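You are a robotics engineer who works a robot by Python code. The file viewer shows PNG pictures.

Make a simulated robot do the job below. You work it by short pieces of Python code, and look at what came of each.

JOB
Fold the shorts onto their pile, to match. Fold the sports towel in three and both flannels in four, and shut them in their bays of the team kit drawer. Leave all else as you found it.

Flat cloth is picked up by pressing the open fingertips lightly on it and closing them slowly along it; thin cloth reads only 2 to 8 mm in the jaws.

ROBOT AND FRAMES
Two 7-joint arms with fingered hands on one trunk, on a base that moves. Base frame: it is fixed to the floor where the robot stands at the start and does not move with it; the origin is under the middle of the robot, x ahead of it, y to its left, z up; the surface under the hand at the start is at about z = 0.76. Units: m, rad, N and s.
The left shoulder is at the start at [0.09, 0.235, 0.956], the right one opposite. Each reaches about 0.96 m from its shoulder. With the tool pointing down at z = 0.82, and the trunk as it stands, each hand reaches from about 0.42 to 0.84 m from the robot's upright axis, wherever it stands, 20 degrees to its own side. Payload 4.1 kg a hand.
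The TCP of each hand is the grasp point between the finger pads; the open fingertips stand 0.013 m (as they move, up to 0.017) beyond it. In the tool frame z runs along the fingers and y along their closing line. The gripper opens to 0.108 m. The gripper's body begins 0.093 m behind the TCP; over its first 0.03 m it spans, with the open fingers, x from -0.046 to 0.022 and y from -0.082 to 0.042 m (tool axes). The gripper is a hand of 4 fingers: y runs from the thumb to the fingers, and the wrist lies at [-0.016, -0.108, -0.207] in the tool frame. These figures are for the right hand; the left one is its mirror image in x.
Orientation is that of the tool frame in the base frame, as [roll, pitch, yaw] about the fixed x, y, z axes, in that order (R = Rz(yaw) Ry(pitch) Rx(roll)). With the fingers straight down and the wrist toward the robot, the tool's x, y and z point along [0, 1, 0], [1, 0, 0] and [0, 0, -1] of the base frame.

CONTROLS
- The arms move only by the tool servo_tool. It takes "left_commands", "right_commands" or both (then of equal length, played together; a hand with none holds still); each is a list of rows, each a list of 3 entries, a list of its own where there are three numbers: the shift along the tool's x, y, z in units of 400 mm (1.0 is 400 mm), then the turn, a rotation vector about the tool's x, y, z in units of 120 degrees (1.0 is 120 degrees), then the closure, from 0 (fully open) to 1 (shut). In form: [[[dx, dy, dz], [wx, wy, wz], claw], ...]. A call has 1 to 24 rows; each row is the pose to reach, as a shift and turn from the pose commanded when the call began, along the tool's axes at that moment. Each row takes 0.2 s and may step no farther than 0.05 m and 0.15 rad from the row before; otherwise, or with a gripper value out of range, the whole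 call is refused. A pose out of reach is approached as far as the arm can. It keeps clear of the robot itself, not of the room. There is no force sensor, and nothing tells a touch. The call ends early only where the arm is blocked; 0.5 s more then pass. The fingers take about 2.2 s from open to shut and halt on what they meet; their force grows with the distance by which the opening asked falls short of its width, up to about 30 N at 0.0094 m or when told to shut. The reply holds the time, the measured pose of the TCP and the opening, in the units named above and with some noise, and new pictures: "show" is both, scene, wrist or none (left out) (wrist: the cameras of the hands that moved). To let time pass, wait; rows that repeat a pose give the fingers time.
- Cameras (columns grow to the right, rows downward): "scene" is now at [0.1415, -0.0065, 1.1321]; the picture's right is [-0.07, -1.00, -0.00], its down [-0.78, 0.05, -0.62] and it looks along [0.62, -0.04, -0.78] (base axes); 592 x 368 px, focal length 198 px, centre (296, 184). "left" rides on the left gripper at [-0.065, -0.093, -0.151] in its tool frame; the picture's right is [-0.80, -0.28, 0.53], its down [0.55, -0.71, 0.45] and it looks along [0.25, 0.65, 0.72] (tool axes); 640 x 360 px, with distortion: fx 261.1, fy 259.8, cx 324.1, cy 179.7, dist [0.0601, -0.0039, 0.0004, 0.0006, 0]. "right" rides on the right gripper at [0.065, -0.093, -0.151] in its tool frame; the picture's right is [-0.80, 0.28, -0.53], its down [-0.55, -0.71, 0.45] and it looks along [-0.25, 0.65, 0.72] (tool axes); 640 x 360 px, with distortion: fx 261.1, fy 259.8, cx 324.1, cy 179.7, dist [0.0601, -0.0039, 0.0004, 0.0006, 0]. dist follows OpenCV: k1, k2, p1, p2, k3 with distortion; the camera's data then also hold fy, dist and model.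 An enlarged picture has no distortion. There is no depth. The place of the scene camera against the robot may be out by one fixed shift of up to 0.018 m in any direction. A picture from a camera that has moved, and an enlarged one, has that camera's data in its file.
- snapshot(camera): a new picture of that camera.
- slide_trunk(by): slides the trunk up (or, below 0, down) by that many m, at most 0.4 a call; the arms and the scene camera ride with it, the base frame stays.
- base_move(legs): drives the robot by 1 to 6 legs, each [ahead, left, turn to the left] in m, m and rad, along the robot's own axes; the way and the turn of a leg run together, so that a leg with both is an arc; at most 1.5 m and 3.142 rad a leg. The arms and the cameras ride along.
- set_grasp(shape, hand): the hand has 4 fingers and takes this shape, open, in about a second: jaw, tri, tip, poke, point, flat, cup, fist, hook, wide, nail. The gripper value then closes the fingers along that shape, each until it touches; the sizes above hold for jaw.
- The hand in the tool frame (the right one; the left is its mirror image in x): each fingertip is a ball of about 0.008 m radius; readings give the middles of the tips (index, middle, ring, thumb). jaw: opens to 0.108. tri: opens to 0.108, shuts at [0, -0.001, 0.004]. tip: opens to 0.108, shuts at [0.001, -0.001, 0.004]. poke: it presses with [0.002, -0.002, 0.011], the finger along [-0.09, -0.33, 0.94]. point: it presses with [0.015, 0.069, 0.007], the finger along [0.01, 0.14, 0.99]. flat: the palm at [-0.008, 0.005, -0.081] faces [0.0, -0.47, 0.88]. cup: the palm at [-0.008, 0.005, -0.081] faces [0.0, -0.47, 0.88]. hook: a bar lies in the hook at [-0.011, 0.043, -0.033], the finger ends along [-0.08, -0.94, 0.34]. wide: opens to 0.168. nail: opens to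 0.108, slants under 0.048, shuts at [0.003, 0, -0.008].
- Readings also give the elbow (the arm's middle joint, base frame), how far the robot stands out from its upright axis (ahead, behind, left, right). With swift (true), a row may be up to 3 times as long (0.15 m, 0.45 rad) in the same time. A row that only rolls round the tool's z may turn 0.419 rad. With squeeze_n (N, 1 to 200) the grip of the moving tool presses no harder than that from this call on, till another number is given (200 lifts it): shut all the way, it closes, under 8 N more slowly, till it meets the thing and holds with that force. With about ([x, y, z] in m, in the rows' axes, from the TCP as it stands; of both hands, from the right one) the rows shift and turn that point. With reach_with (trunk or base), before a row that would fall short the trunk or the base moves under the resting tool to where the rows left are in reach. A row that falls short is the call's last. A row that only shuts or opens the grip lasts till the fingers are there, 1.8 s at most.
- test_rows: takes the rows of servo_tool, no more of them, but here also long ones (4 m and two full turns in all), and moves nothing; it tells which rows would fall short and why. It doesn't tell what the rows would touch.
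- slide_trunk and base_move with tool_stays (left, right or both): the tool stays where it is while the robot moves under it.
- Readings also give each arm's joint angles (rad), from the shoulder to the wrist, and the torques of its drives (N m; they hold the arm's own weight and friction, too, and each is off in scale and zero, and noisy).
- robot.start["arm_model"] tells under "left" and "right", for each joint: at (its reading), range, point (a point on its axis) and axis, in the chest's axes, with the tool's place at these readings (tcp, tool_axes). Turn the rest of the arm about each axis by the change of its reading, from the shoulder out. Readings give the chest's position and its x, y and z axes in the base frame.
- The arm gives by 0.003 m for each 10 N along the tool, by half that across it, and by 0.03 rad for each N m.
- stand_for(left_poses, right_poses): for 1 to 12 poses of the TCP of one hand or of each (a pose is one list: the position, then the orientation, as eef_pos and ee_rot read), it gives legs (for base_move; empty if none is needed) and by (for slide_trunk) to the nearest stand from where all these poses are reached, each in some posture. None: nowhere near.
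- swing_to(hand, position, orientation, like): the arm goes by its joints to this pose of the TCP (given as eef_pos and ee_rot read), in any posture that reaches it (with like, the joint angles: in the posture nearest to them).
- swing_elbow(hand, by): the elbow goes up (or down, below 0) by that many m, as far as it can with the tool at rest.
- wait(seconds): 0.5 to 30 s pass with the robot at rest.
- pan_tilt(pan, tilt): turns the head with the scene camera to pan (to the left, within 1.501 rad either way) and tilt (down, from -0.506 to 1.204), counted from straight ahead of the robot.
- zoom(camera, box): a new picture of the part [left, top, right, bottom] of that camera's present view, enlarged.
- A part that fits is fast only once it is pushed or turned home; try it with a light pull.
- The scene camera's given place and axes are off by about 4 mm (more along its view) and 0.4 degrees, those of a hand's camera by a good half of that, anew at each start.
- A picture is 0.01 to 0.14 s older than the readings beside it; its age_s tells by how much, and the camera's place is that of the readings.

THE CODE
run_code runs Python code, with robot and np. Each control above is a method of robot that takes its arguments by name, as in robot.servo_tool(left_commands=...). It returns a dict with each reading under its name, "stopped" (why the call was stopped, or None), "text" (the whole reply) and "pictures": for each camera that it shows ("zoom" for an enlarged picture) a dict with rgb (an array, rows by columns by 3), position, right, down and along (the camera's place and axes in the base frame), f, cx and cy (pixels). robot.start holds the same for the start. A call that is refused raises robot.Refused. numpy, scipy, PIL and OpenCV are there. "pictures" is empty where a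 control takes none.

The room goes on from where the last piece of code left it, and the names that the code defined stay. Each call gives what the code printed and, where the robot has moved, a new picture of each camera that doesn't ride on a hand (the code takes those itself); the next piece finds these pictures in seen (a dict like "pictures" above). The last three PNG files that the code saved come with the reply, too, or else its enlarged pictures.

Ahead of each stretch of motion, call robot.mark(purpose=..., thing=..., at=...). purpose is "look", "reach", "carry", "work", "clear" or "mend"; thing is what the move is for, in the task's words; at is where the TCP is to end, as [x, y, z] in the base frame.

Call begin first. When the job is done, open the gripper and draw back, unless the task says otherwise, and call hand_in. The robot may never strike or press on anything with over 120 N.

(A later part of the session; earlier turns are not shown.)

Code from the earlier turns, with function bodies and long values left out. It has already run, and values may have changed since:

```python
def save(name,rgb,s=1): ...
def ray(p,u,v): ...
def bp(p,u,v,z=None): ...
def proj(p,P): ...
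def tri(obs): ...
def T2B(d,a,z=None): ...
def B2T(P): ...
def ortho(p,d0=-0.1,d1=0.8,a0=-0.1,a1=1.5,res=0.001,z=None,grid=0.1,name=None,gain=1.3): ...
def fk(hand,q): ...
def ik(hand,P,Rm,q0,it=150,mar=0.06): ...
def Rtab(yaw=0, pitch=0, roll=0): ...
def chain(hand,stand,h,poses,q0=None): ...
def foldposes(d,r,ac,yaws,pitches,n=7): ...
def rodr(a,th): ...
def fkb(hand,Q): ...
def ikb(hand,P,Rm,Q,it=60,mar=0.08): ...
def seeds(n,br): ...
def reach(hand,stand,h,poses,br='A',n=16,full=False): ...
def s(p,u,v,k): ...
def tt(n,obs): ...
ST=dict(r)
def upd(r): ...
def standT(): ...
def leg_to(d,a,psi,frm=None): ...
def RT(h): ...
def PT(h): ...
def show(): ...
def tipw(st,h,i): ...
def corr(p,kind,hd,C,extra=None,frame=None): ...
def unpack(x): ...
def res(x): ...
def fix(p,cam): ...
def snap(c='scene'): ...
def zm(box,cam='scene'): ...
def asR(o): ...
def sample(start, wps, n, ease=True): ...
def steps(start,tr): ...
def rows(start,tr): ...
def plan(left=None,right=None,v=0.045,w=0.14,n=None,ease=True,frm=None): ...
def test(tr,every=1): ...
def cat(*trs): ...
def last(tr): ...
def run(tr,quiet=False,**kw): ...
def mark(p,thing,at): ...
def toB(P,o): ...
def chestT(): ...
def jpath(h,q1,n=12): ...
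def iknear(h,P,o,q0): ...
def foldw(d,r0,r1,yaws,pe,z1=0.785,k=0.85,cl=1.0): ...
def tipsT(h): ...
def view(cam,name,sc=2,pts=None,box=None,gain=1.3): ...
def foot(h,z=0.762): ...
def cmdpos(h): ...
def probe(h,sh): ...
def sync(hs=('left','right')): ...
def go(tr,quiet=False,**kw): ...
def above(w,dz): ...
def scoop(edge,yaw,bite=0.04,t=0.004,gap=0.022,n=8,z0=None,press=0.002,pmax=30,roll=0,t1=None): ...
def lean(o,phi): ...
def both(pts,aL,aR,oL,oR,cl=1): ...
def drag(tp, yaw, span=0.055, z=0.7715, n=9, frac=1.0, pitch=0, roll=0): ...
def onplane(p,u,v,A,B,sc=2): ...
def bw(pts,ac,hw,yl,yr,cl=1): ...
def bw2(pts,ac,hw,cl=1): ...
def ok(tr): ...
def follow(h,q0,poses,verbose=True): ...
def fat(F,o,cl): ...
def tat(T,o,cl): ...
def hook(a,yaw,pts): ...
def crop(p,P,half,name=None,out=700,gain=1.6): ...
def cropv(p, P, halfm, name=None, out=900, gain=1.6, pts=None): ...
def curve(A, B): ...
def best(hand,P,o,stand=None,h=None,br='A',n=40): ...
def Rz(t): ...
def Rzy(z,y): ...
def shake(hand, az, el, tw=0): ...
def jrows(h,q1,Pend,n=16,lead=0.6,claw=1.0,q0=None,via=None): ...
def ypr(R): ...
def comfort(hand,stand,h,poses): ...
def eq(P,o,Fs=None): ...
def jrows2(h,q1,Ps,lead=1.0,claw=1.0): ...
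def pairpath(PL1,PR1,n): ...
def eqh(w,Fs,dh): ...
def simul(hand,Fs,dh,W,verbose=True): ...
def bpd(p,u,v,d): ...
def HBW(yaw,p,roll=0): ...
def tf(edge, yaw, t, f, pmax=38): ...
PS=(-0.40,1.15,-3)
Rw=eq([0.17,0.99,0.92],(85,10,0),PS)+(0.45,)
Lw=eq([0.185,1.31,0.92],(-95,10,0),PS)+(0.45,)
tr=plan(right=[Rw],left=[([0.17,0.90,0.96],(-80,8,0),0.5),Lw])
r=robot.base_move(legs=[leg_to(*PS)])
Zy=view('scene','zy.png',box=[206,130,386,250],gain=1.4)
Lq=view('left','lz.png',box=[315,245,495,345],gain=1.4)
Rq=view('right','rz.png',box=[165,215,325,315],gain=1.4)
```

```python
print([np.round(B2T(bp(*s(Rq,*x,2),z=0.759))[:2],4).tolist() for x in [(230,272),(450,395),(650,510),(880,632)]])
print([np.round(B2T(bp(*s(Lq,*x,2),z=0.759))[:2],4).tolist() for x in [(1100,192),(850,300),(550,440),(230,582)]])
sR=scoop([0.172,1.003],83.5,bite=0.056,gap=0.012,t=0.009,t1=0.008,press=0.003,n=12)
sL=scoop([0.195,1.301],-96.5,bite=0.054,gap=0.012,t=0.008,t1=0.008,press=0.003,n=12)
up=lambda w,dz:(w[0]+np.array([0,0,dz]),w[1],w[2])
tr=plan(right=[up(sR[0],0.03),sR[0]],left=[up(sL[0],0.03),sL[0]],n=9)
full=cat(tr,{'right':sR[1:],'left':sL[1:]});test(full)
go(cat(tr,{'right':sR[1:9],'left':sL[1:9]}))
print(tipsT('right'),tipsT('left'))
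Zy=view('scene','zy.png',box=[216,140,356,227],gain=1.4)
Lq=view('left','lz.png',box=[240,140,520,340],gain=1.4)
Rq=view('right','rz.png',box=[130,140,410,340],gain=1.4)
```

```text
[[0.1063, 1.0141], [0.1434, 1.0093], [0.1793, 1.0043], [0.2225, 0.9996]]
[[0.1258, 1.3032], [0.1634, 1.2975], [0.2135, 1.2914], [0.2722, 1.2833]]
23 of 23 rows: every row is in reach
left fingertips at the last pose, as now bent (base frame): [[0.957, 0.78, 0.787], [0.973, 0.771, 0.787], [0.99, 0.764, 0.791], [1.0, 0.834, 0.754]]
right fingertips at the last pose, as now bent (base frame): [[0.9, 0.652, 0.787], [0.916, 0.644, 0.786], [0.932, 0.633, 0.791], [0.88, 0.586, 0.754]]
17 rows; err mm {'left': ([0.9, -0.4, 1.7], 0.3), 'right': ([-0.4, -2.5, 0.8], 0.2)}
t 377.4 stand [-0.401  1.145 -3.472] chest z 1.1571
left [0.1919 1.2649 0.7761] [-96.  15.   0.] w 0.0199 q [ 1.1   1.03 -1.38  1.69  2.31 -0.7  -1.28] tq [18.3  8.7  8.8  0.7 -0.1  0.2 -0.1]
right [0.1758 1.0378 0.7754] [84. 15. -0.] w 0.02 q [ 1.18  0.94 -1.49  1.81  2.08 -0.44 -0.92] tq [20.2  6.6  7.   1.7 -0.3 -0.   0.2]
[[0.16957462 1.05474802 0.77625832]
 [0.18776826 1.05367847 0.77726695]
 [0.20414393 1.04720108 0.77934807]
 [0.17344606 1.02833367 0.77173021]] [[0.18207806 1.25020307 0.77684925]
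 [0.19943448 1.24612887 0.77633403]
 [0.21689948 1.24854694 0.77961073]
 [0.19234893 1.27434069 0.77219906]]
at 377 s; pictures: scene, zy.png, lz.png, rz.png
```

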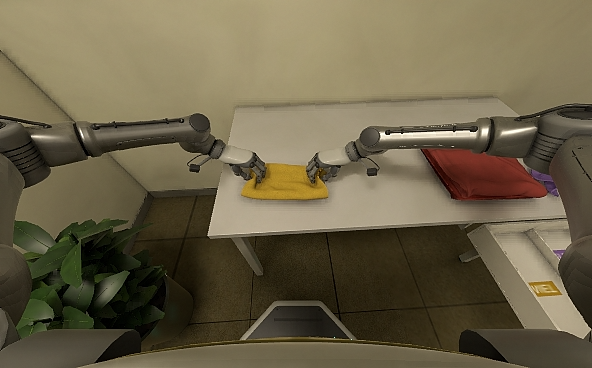

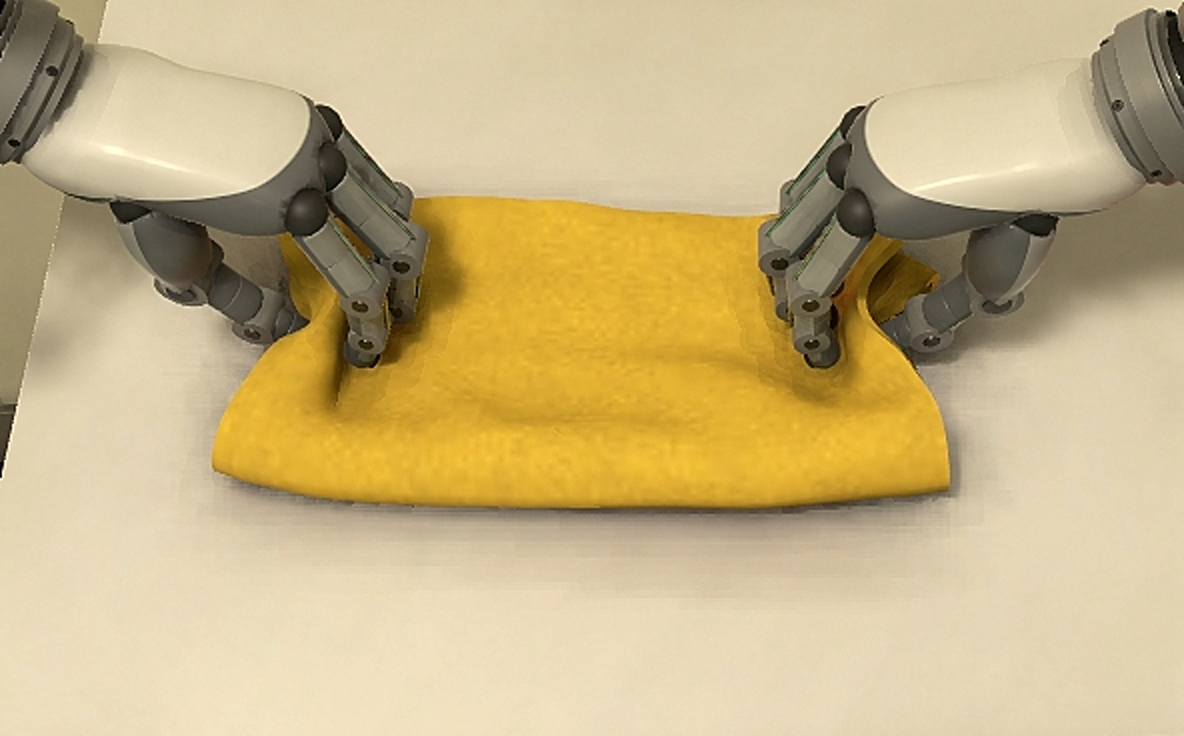

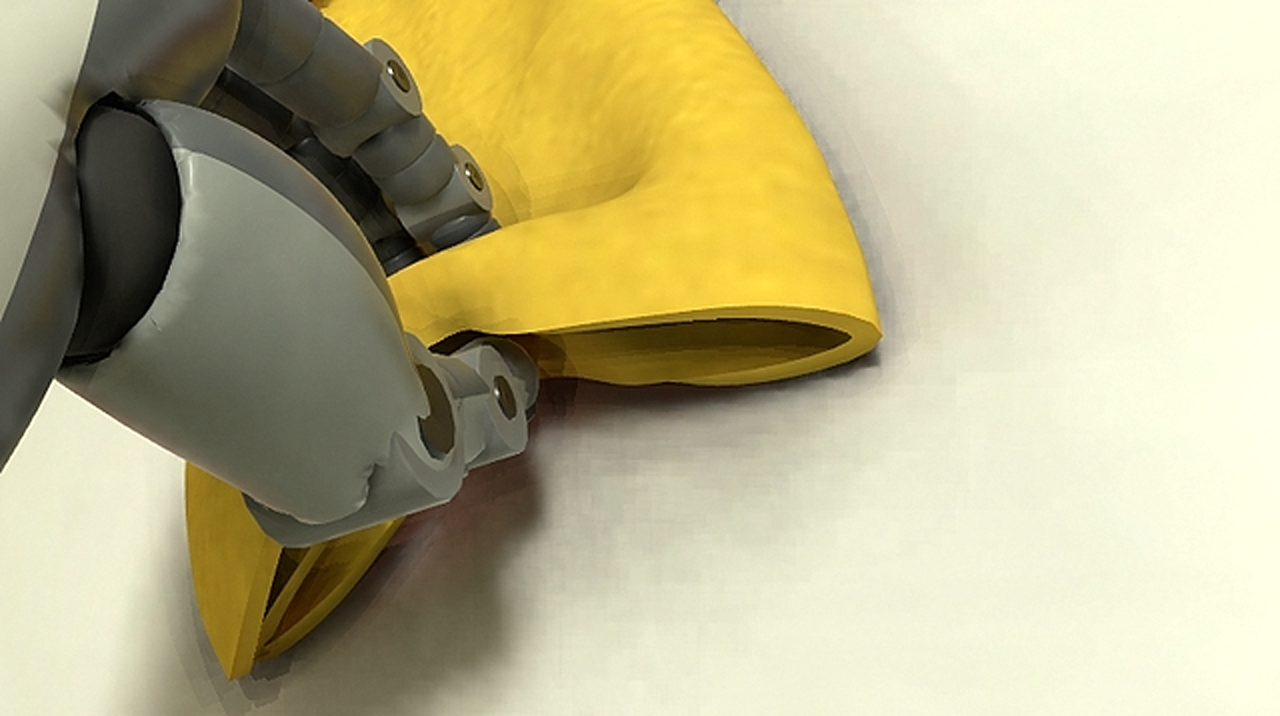

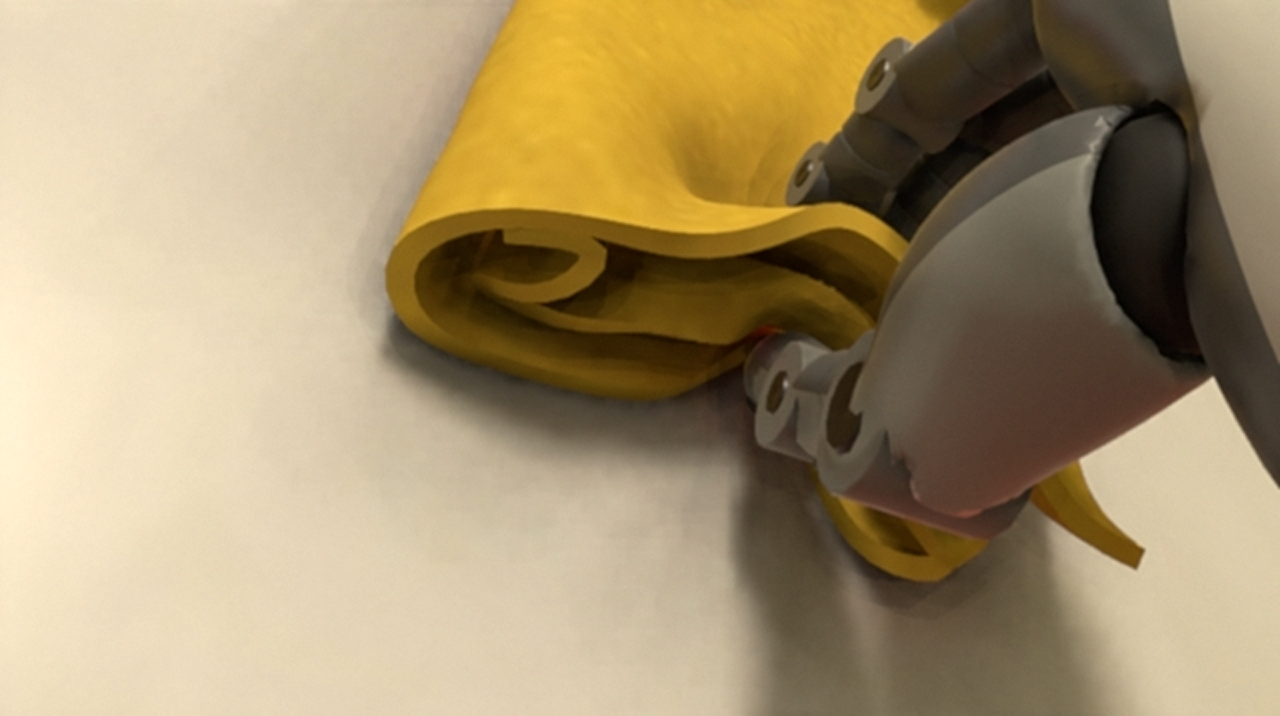

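```python
tr={'right':sR[9:]+[sR[-1]],'left':sL[9:]+[sL[-1]]}
pR,pL=sR[-1][0],sL[-1][0];print(np.round(pR,4),np.round(pL,4),np.linalg.norm(pR-pL))
tr2=plan(right=[(pR+[0,0.004,0.055],(83.5,28,0),1.0)],left=[(pL+[0,-0.004,0.055],(-96.5,28,0),1.0)],n=5,frm=last(tr))
go(tr,quiet=True,squeeze_n=15);print(ST['right_gripper_width'],ST['left_gripper_width'])
mark('carry','sports towel',[-0.19,0.385,0.665])
run(tr2,False)
Zy=view('scene','zy.png',box=[216,130,356,217],gain=1.4)
Lq=view('left','lz.png',gain=1.4)
Rq=view('right','rz.png',gain=1.4)
```

```text
[0.1771 1.048  0.7742] [0.1901 1.258  0.7742] 0.2104302383250525
0.012 0.0149
5 rows; err mm {'left': ([0.5, -1.7, 0.0], 0.1), 'right': ([0.1, 0.8, -0.7], 0.6)}
t 381.9 stand [-0.401  1.145 -3.472] chest z 1.1546
left [0.1906 1.2523 0.8292] [-97.  28.  -0.] w 0.0122 q [ 0.96  1.05 -1.11  1.67  2.48 -0.84 -1.4 ] tq [20.4  9.8 10.2  2.3  0.7  0.3 -0. ]
right [0.1773 1.0528 0.8285] [84. 28.  1.] w 0.0105 q [ 1.02  0.98 -1.21  1.81  2.3  -0.54 -1.14] tq [23.1  9.   9.5  3.4  0.2  0.5  0.2]
at 382 s; pictures: scene, zy.png, lz.png, rz.png
```

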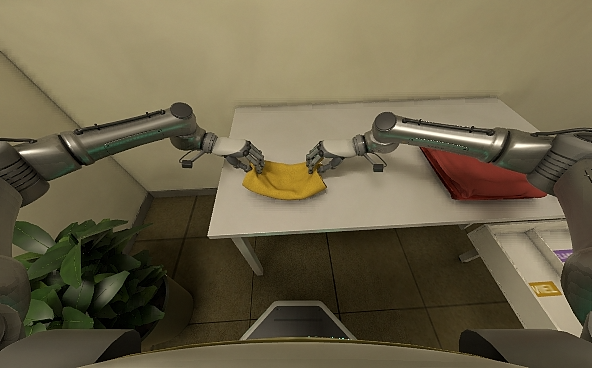

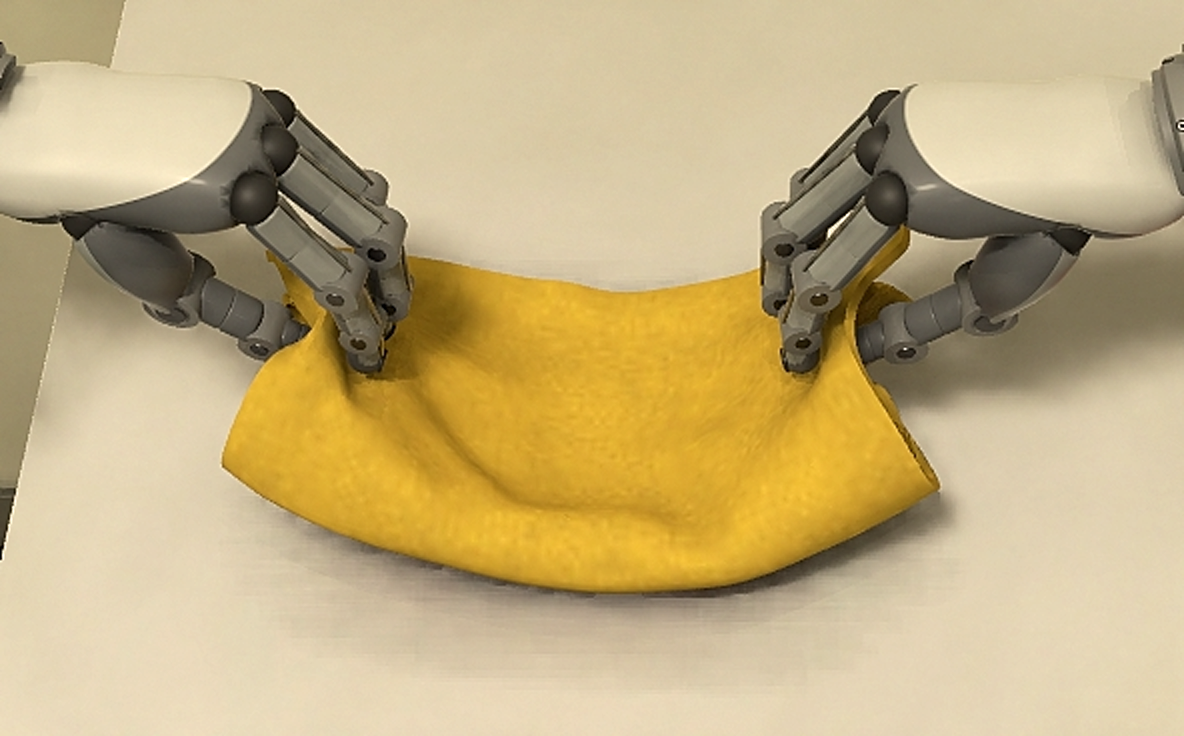

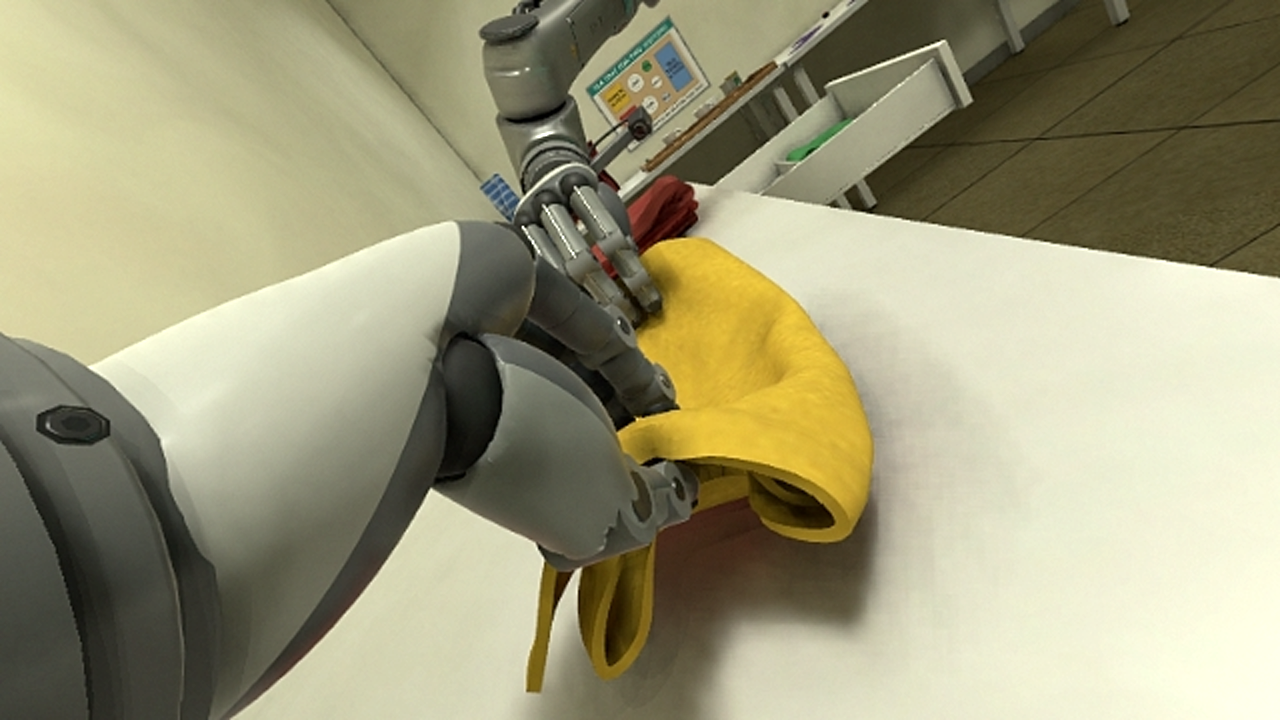

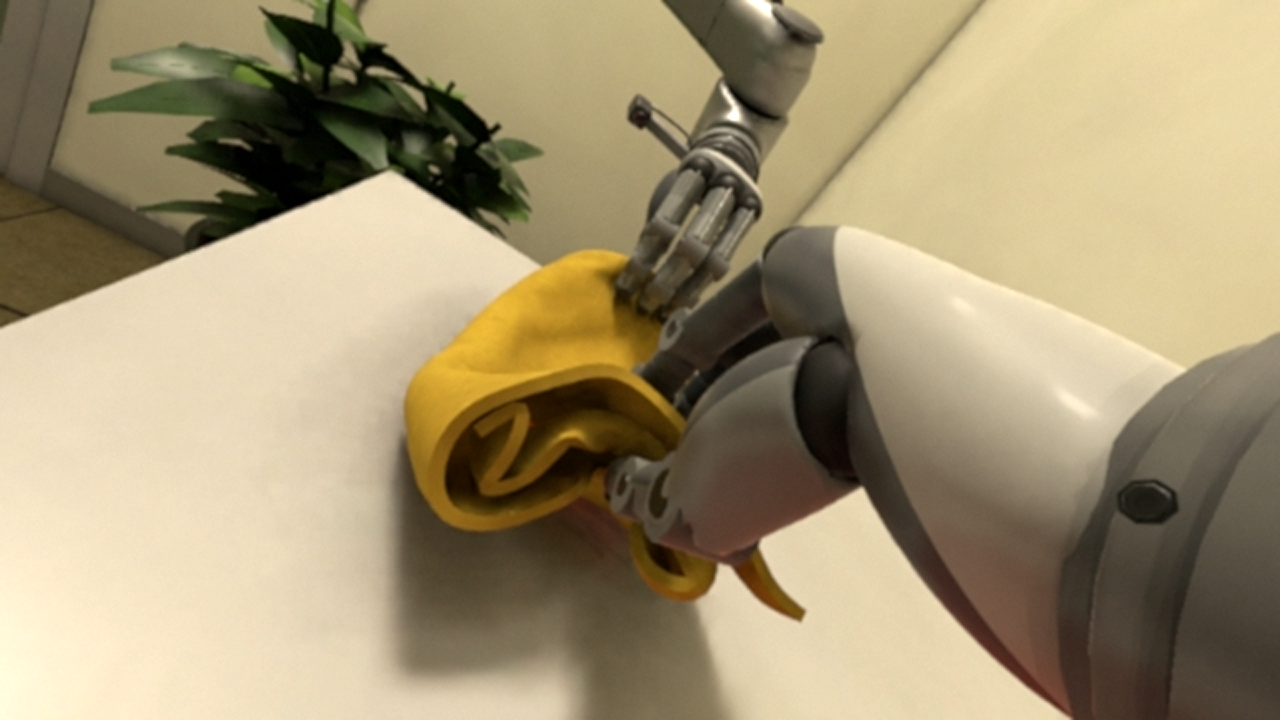

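```python
tr=plan(right=[([0.17,1.056,0.95],(83.5,16,0),1.0)],left=[([0.19,1.246,0.95],(-96.5,16,0),1.0)],n=6)
run(tr,True)
DS=(-0.278,0.945,-84)
r=robot.base_move(legs=[leg_to(*DS)]);upd(r);print(r['stopped']);sync();show()
Zy=view('scene','zy.png',box=[176,110,416,290],gain=1.4)
Lq=view('left','lz.png',gain=1.4)
Rq=view('right','rz.png',gain=1.4)
```

```text
None
t 389.2 stand [ -0.277   0.948 -84.088] chest z 1.1539
left [-0.0823  0.3815  0.9491] [-177.   16.   -0.] w 0.0015 q [ 1.31  1.18 -1.26  1.87  2.35 -0.81 -0.99] tq [20.1  8.4 10.7 -0.5  0.   0.8  0. ]
right [-0.2739  0.3696  0.9493] [ 3. 16.  0.] w 0.0055 q [ 1.47  1.1  -1.46  2.01  2.15 -0.51 -0.66] tq [23.2  6.8  9.8  0.8 -0.4  0.9  0.3]
at 389 s; pictures: scene, zy.png, lz.png, rz.png
```

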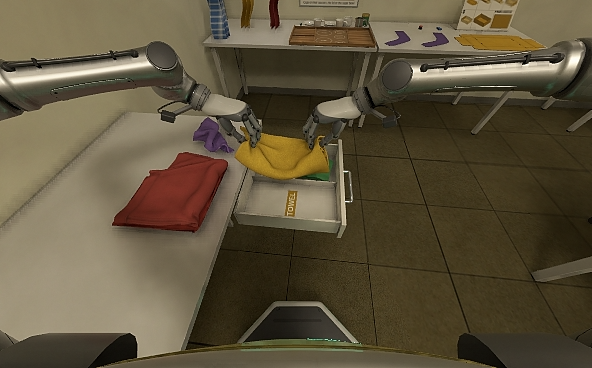

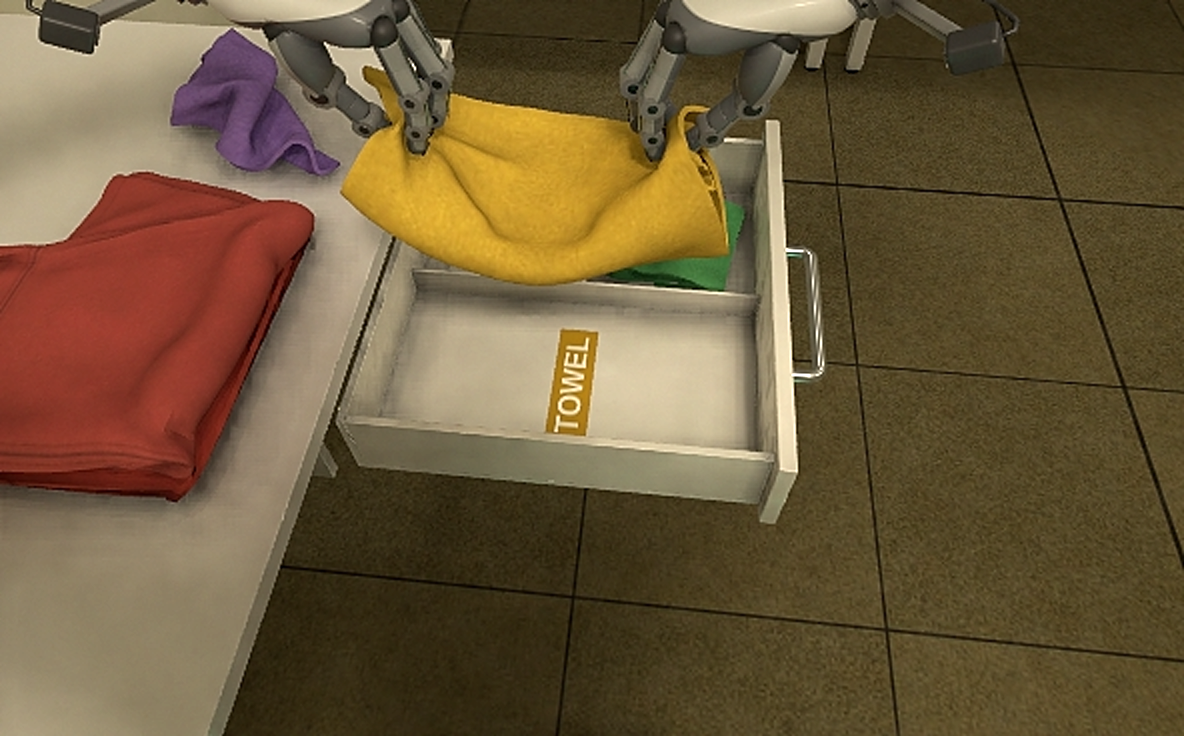

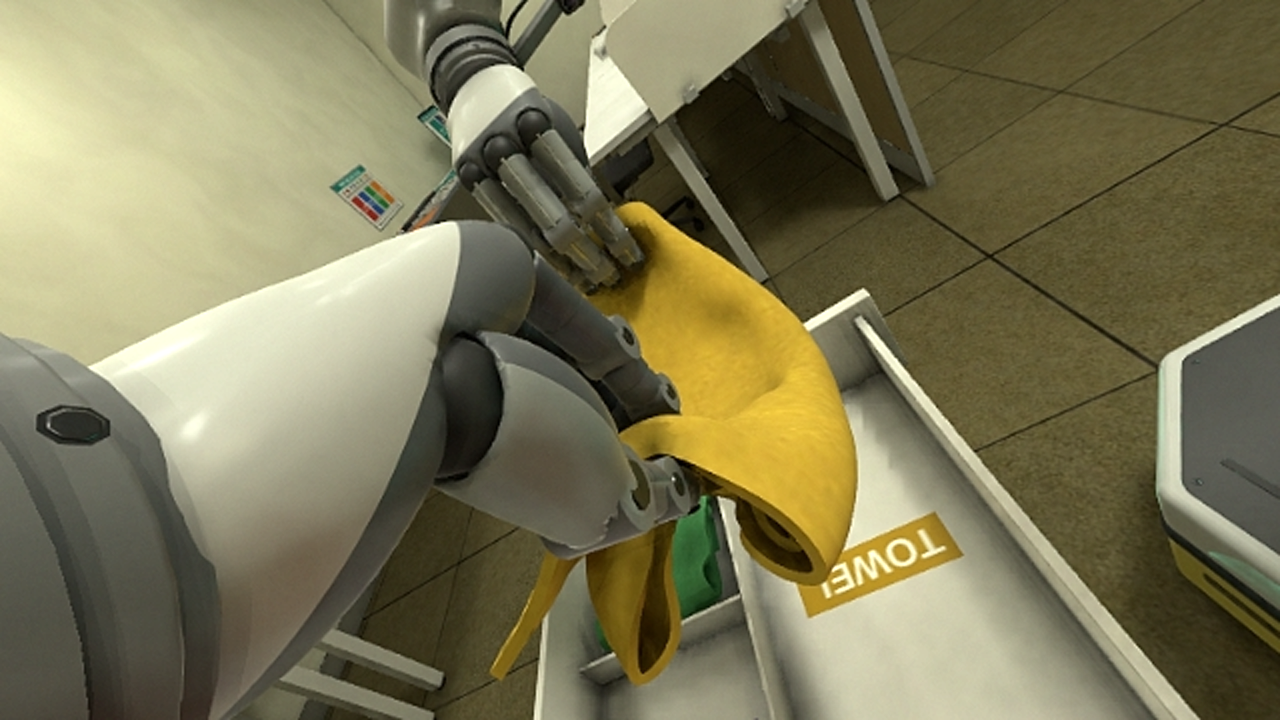

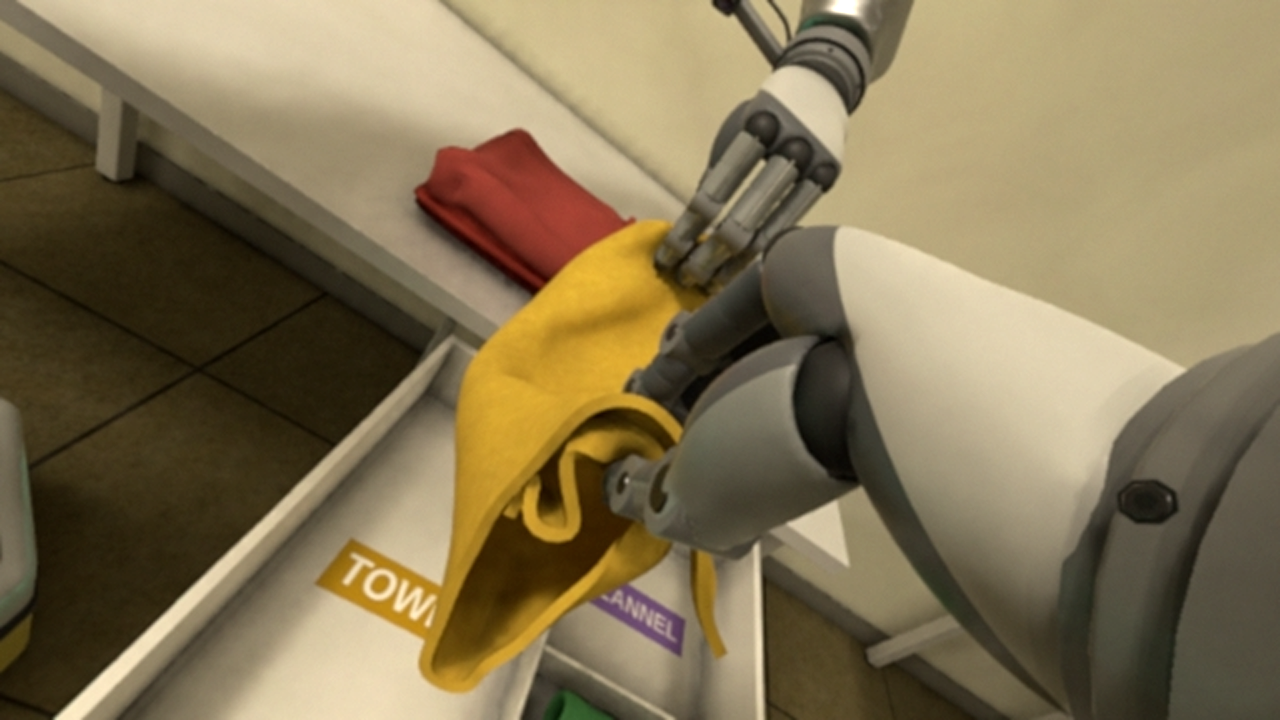

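```python
tr=plan(right=[([-0.284,0.392,0.83],(2,8,0),1.0),([-0.284,0.398,0.755],(1,2,0),1.0)],left=[([-0.094,0.395,0.83],(-178,8,0),1.0),([-0.094,0.398,0.75],(-179,2,0),1.0)],n=8)
go(tr)
print(B2T(np.array(ST['right_elbow'])),B2T(np.array(ST['left_elbow'])))
tt('sling',[s(Rq,440,688,2),s(Zy,728,255,2)])
tt('div back',[s(Zy,413,269,2),s(Lq,757,596,2)])
print([np.round(B2T(bp(*s(Zy,*x,2),z=0.711))[:2],3).tolist() for x in [(340,418),(773,457)]],[np.round(B2T(bp(*s(Zy,*x,2),z=0.663))[:2],3).tolist() for x in [(413,269),(756,296)]])
Zy=view('scene','zy.png',box=[216,140,376,250],gain=1.4)
Lq=view('left','lz.png',gain=1.4)
Rq=view('right','rz.png',gain=1.4)
```

```text
8 rows; err mm {'left': ([-0.7, 0.2, -1.6], 0.5), 'right': ([-0.3, -0.9, -1.2], 0.3)}
t 391.4 stand [ -0.277   0.948 -84.088] chest z 1.1534
left [-0.0947  0.3982  0.7484] [-179.    2.   -0.] w 0.0014 q [ 1.25  0.96 -1.6   1.82  1.95 -0.6  -0.88] tq [20.9  7.6  9.5  2.6 -0.3  0.6 -0.1]
right [-0.2843  0.3971  0.7538] [1. 2. 0.] w 0.0048 q [ 1.44  0.87 -1.94  1.97  1.39 -0.24 -0.09] tq [24.1  6.6  8.2  2.1 -0.8  0.9  0.2]
[-0.65616304  0.48062307  1.1708    ] [0.22646872 0.60065876 1.1278    ]
sling [-0.318   0.3791  0.8444] [[np.float64(-4.9), np.float64(3.2)], [np.float64(-1.5), np.float64(-1.7)]]
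div back [-0.078   0.3851  0.839 ] [[np.float64(6.6), np.float64(-14.5)], [np.float64(30.2), np.float64(6.4)]]
[[-0.002, 0.485], [-0.375, 0.485]] [[-0.007, 0.277], [-0.371, 0.278]]
at 392 s; pictures: scene, zy.png, lz.png, rz.png
```

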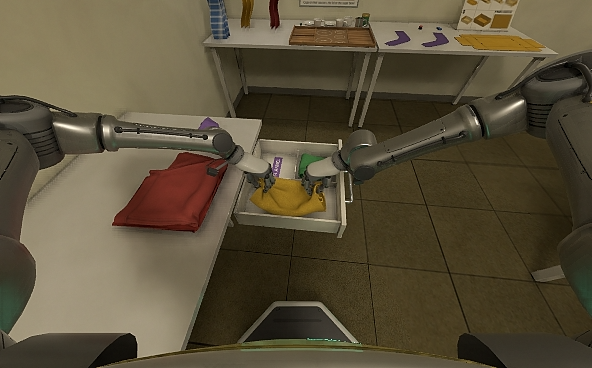

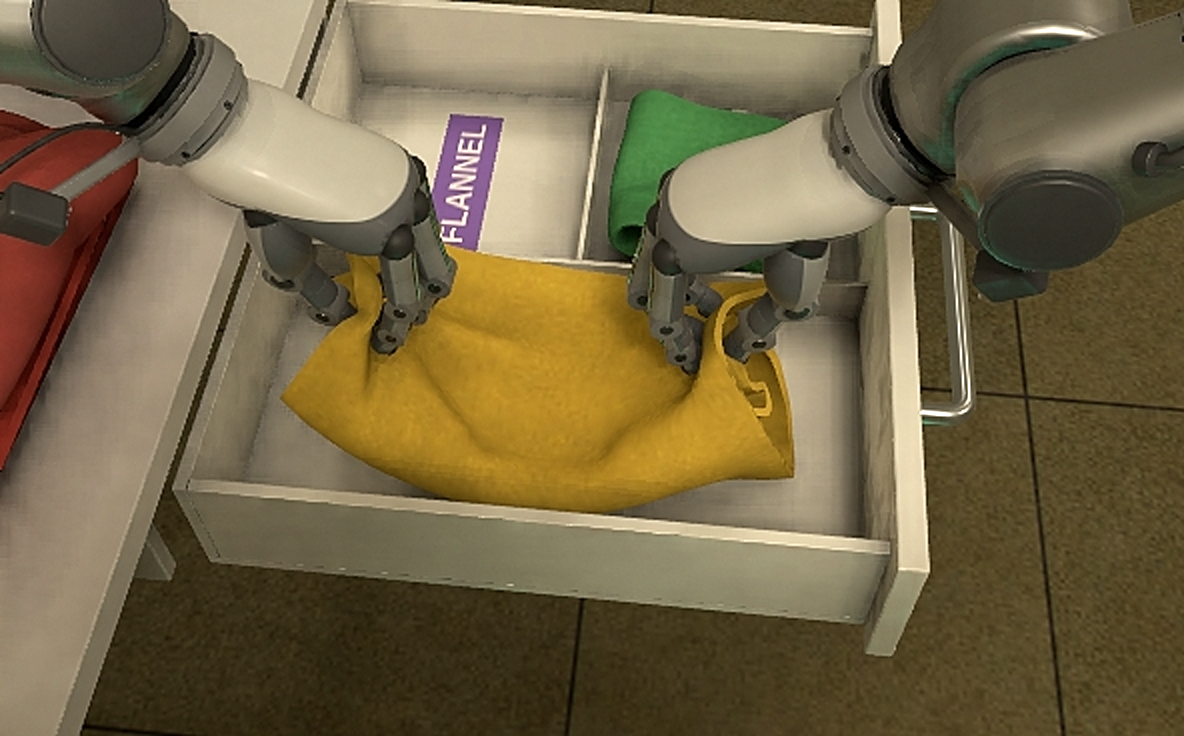

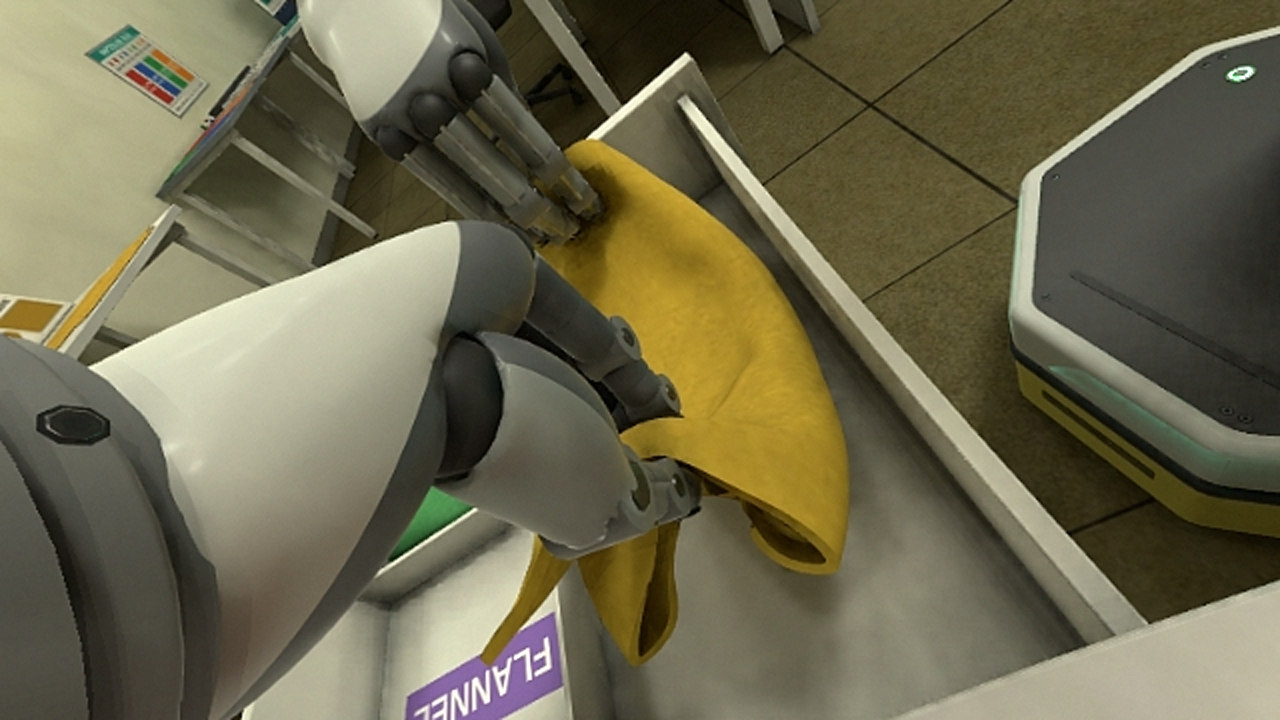

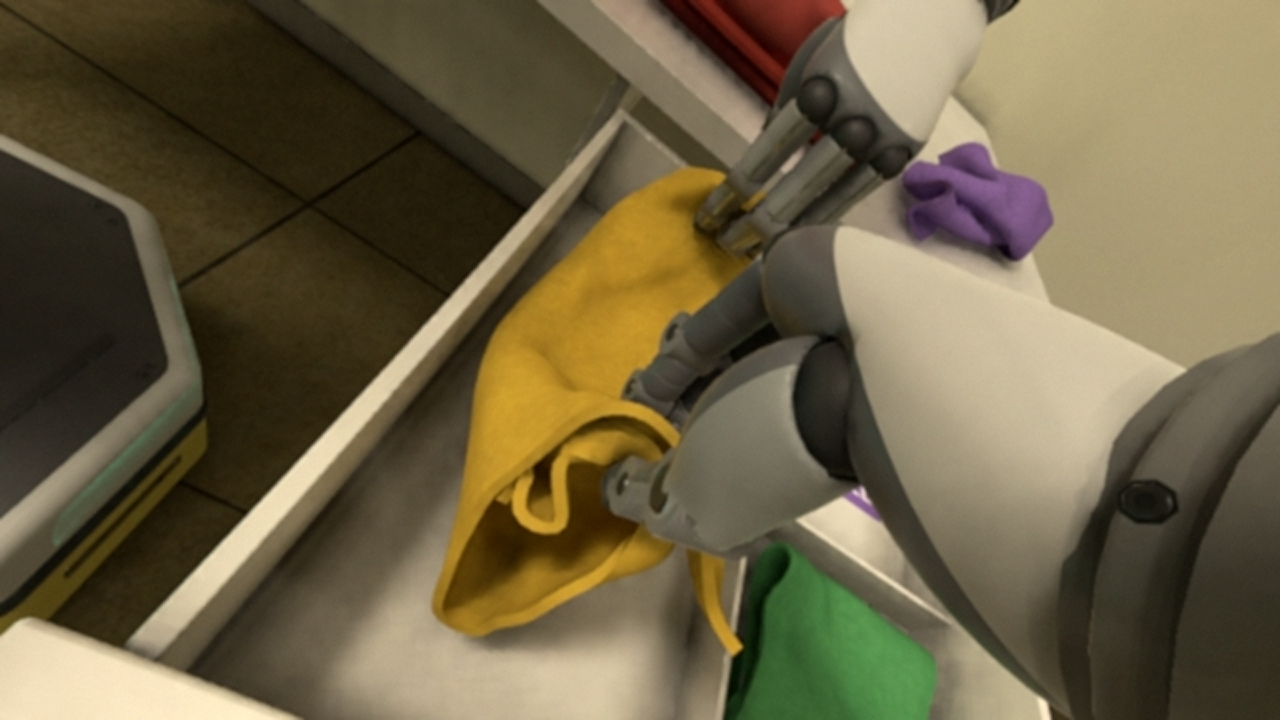

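```python
tr=plan(right=[([-0.287,0.394,0.70],(1,-2,0),1.0),([-0.293,0.388,0.657],(1,-4,0),1.0)],left=[([-0.093,0.395,0.70],(-179,-4,0),1.0),([-0.090,0.391,0.657],(-179,-7,0),1.0)],n=7)
go(tr)
print(B2T(np.array(ST['right_elbow'])),B2T(np.array(ST['left_elbow'])))
Zy=view('scene','zy.png',box=[216,150,366,245],gain=1.4)
Lq=view('left','lz.png',gain=1.4)
Rq=view('right','rz.png',gain=1.4)
```

```text
7 rows; err mm {'left': ([-0.1, 0.3, 2.9], 0.2), 'right': ([1.0, -0.0, 2.9], 0.3)}
t 393.6 stand [ -0.277   0.948 -84.088] chest z 1.1537
left [-0.0901  0.3913  0.6599] [-179.   -7.    0.] w 0.0016 q [ 1.22  0.79 -1.76  1.68  1.73 -0.54 -0.74] tq [18.4  6.6  7.3 -0.  -0.3  0.2 -0.1]
right [-0.292   0.388   0.6599] [ 1. -4.  0.] w 0.0022 q [ 1.32  0.72 -1.99  1.76  1.32 -0.24 -0.09] tq [22.5  6.3  5.9  1.4 -0.4  0.1  0.1]
[-0.61215637  0.472195    1.1095    ] [0.18554972 0.57324334 1.0905    ]
at 394 s; pictures: scene, zy.png, lz.png, rz.png
```

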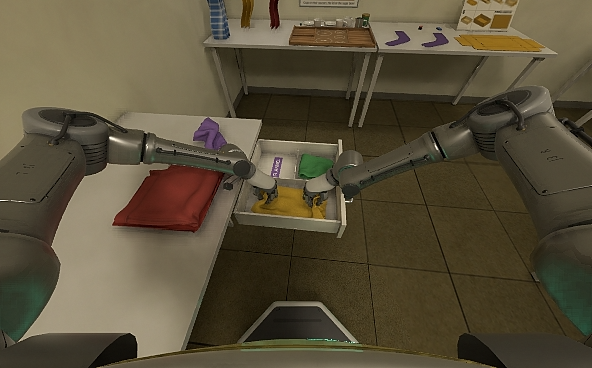

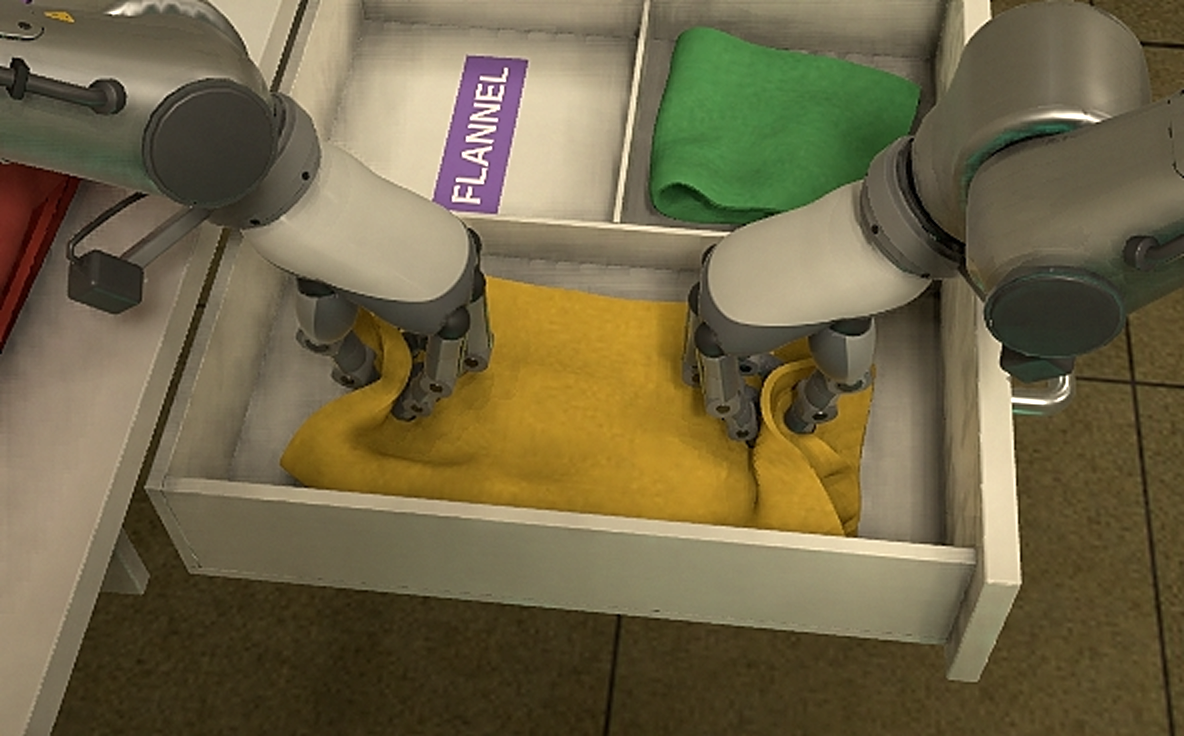

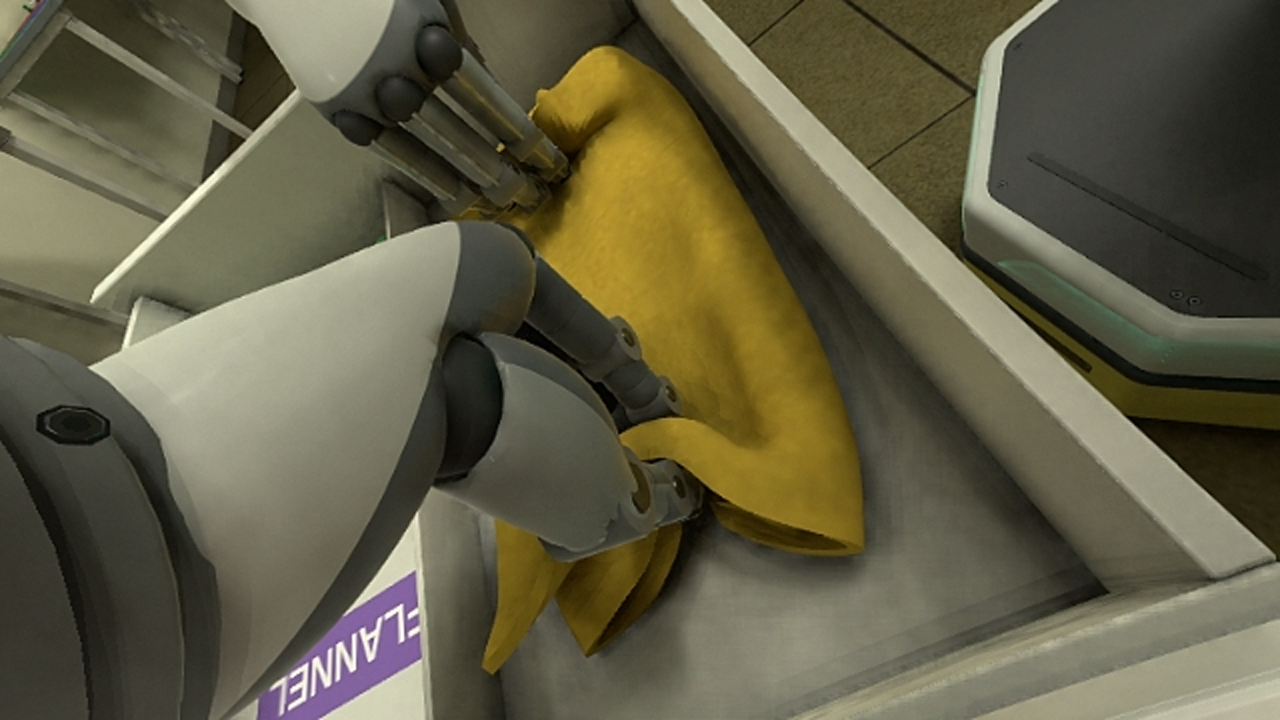

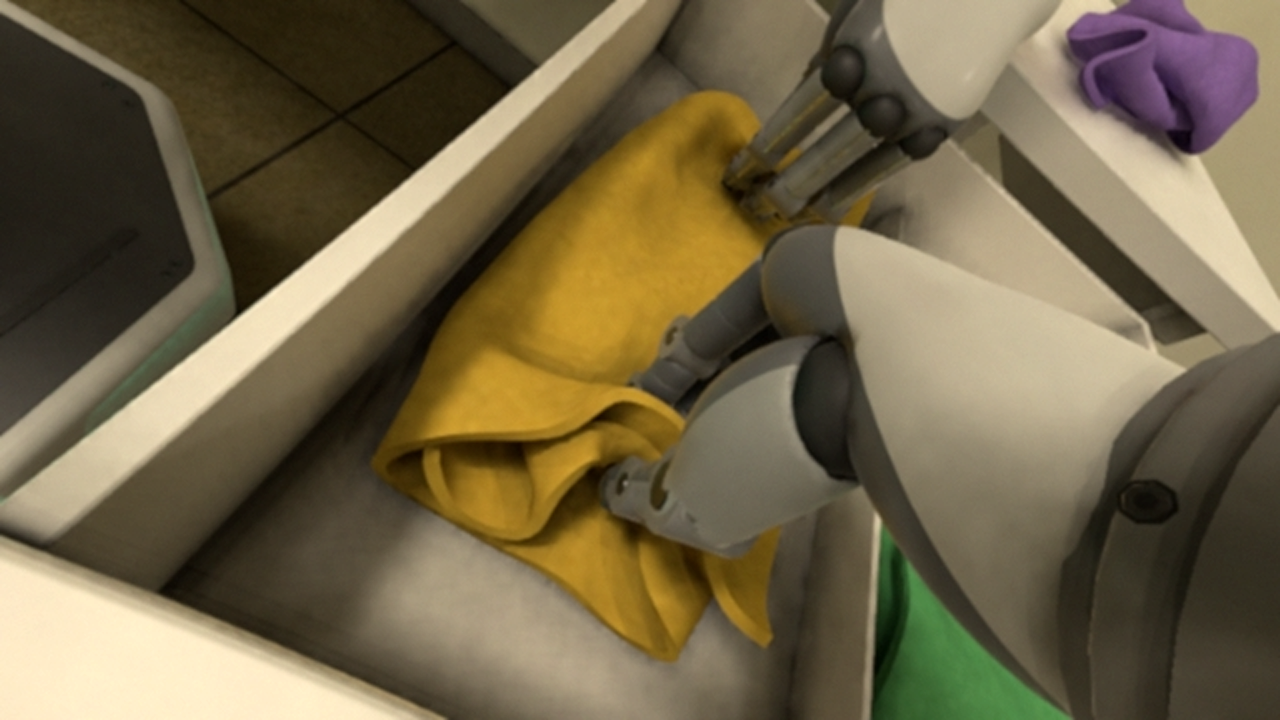

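```python
show()
import inspect
p=view('scene','s.png'); pl=view('left','l.png'); pr=view('right','r.png')
```

```text
t 393.6 stand [ -0.277   0.948 -84.088] chest z 1.1537
left [-0.0901  0.3913  0.6599] [-179.   -7.    0.] w 0.0016 q [ 1.22  0.79 -1.76  1.68  1.73 -0.54 -0.74] tq [18.4  6.6  7.3 -0.  -0.3  0.2 -0.1]
right [-0.292   0.388   0.6599] [ 1. -4.  0.] w 0.0022 q [ 1.32  0.72 -1.99  1.76  1.32 -0.24 -0.09] tq [22.5  6.3  5.9  1.4 -0.4  0.1  0.1]
<lambda> (w, dz)
at 394 s; pictures: s.png, l.png, r.png
```

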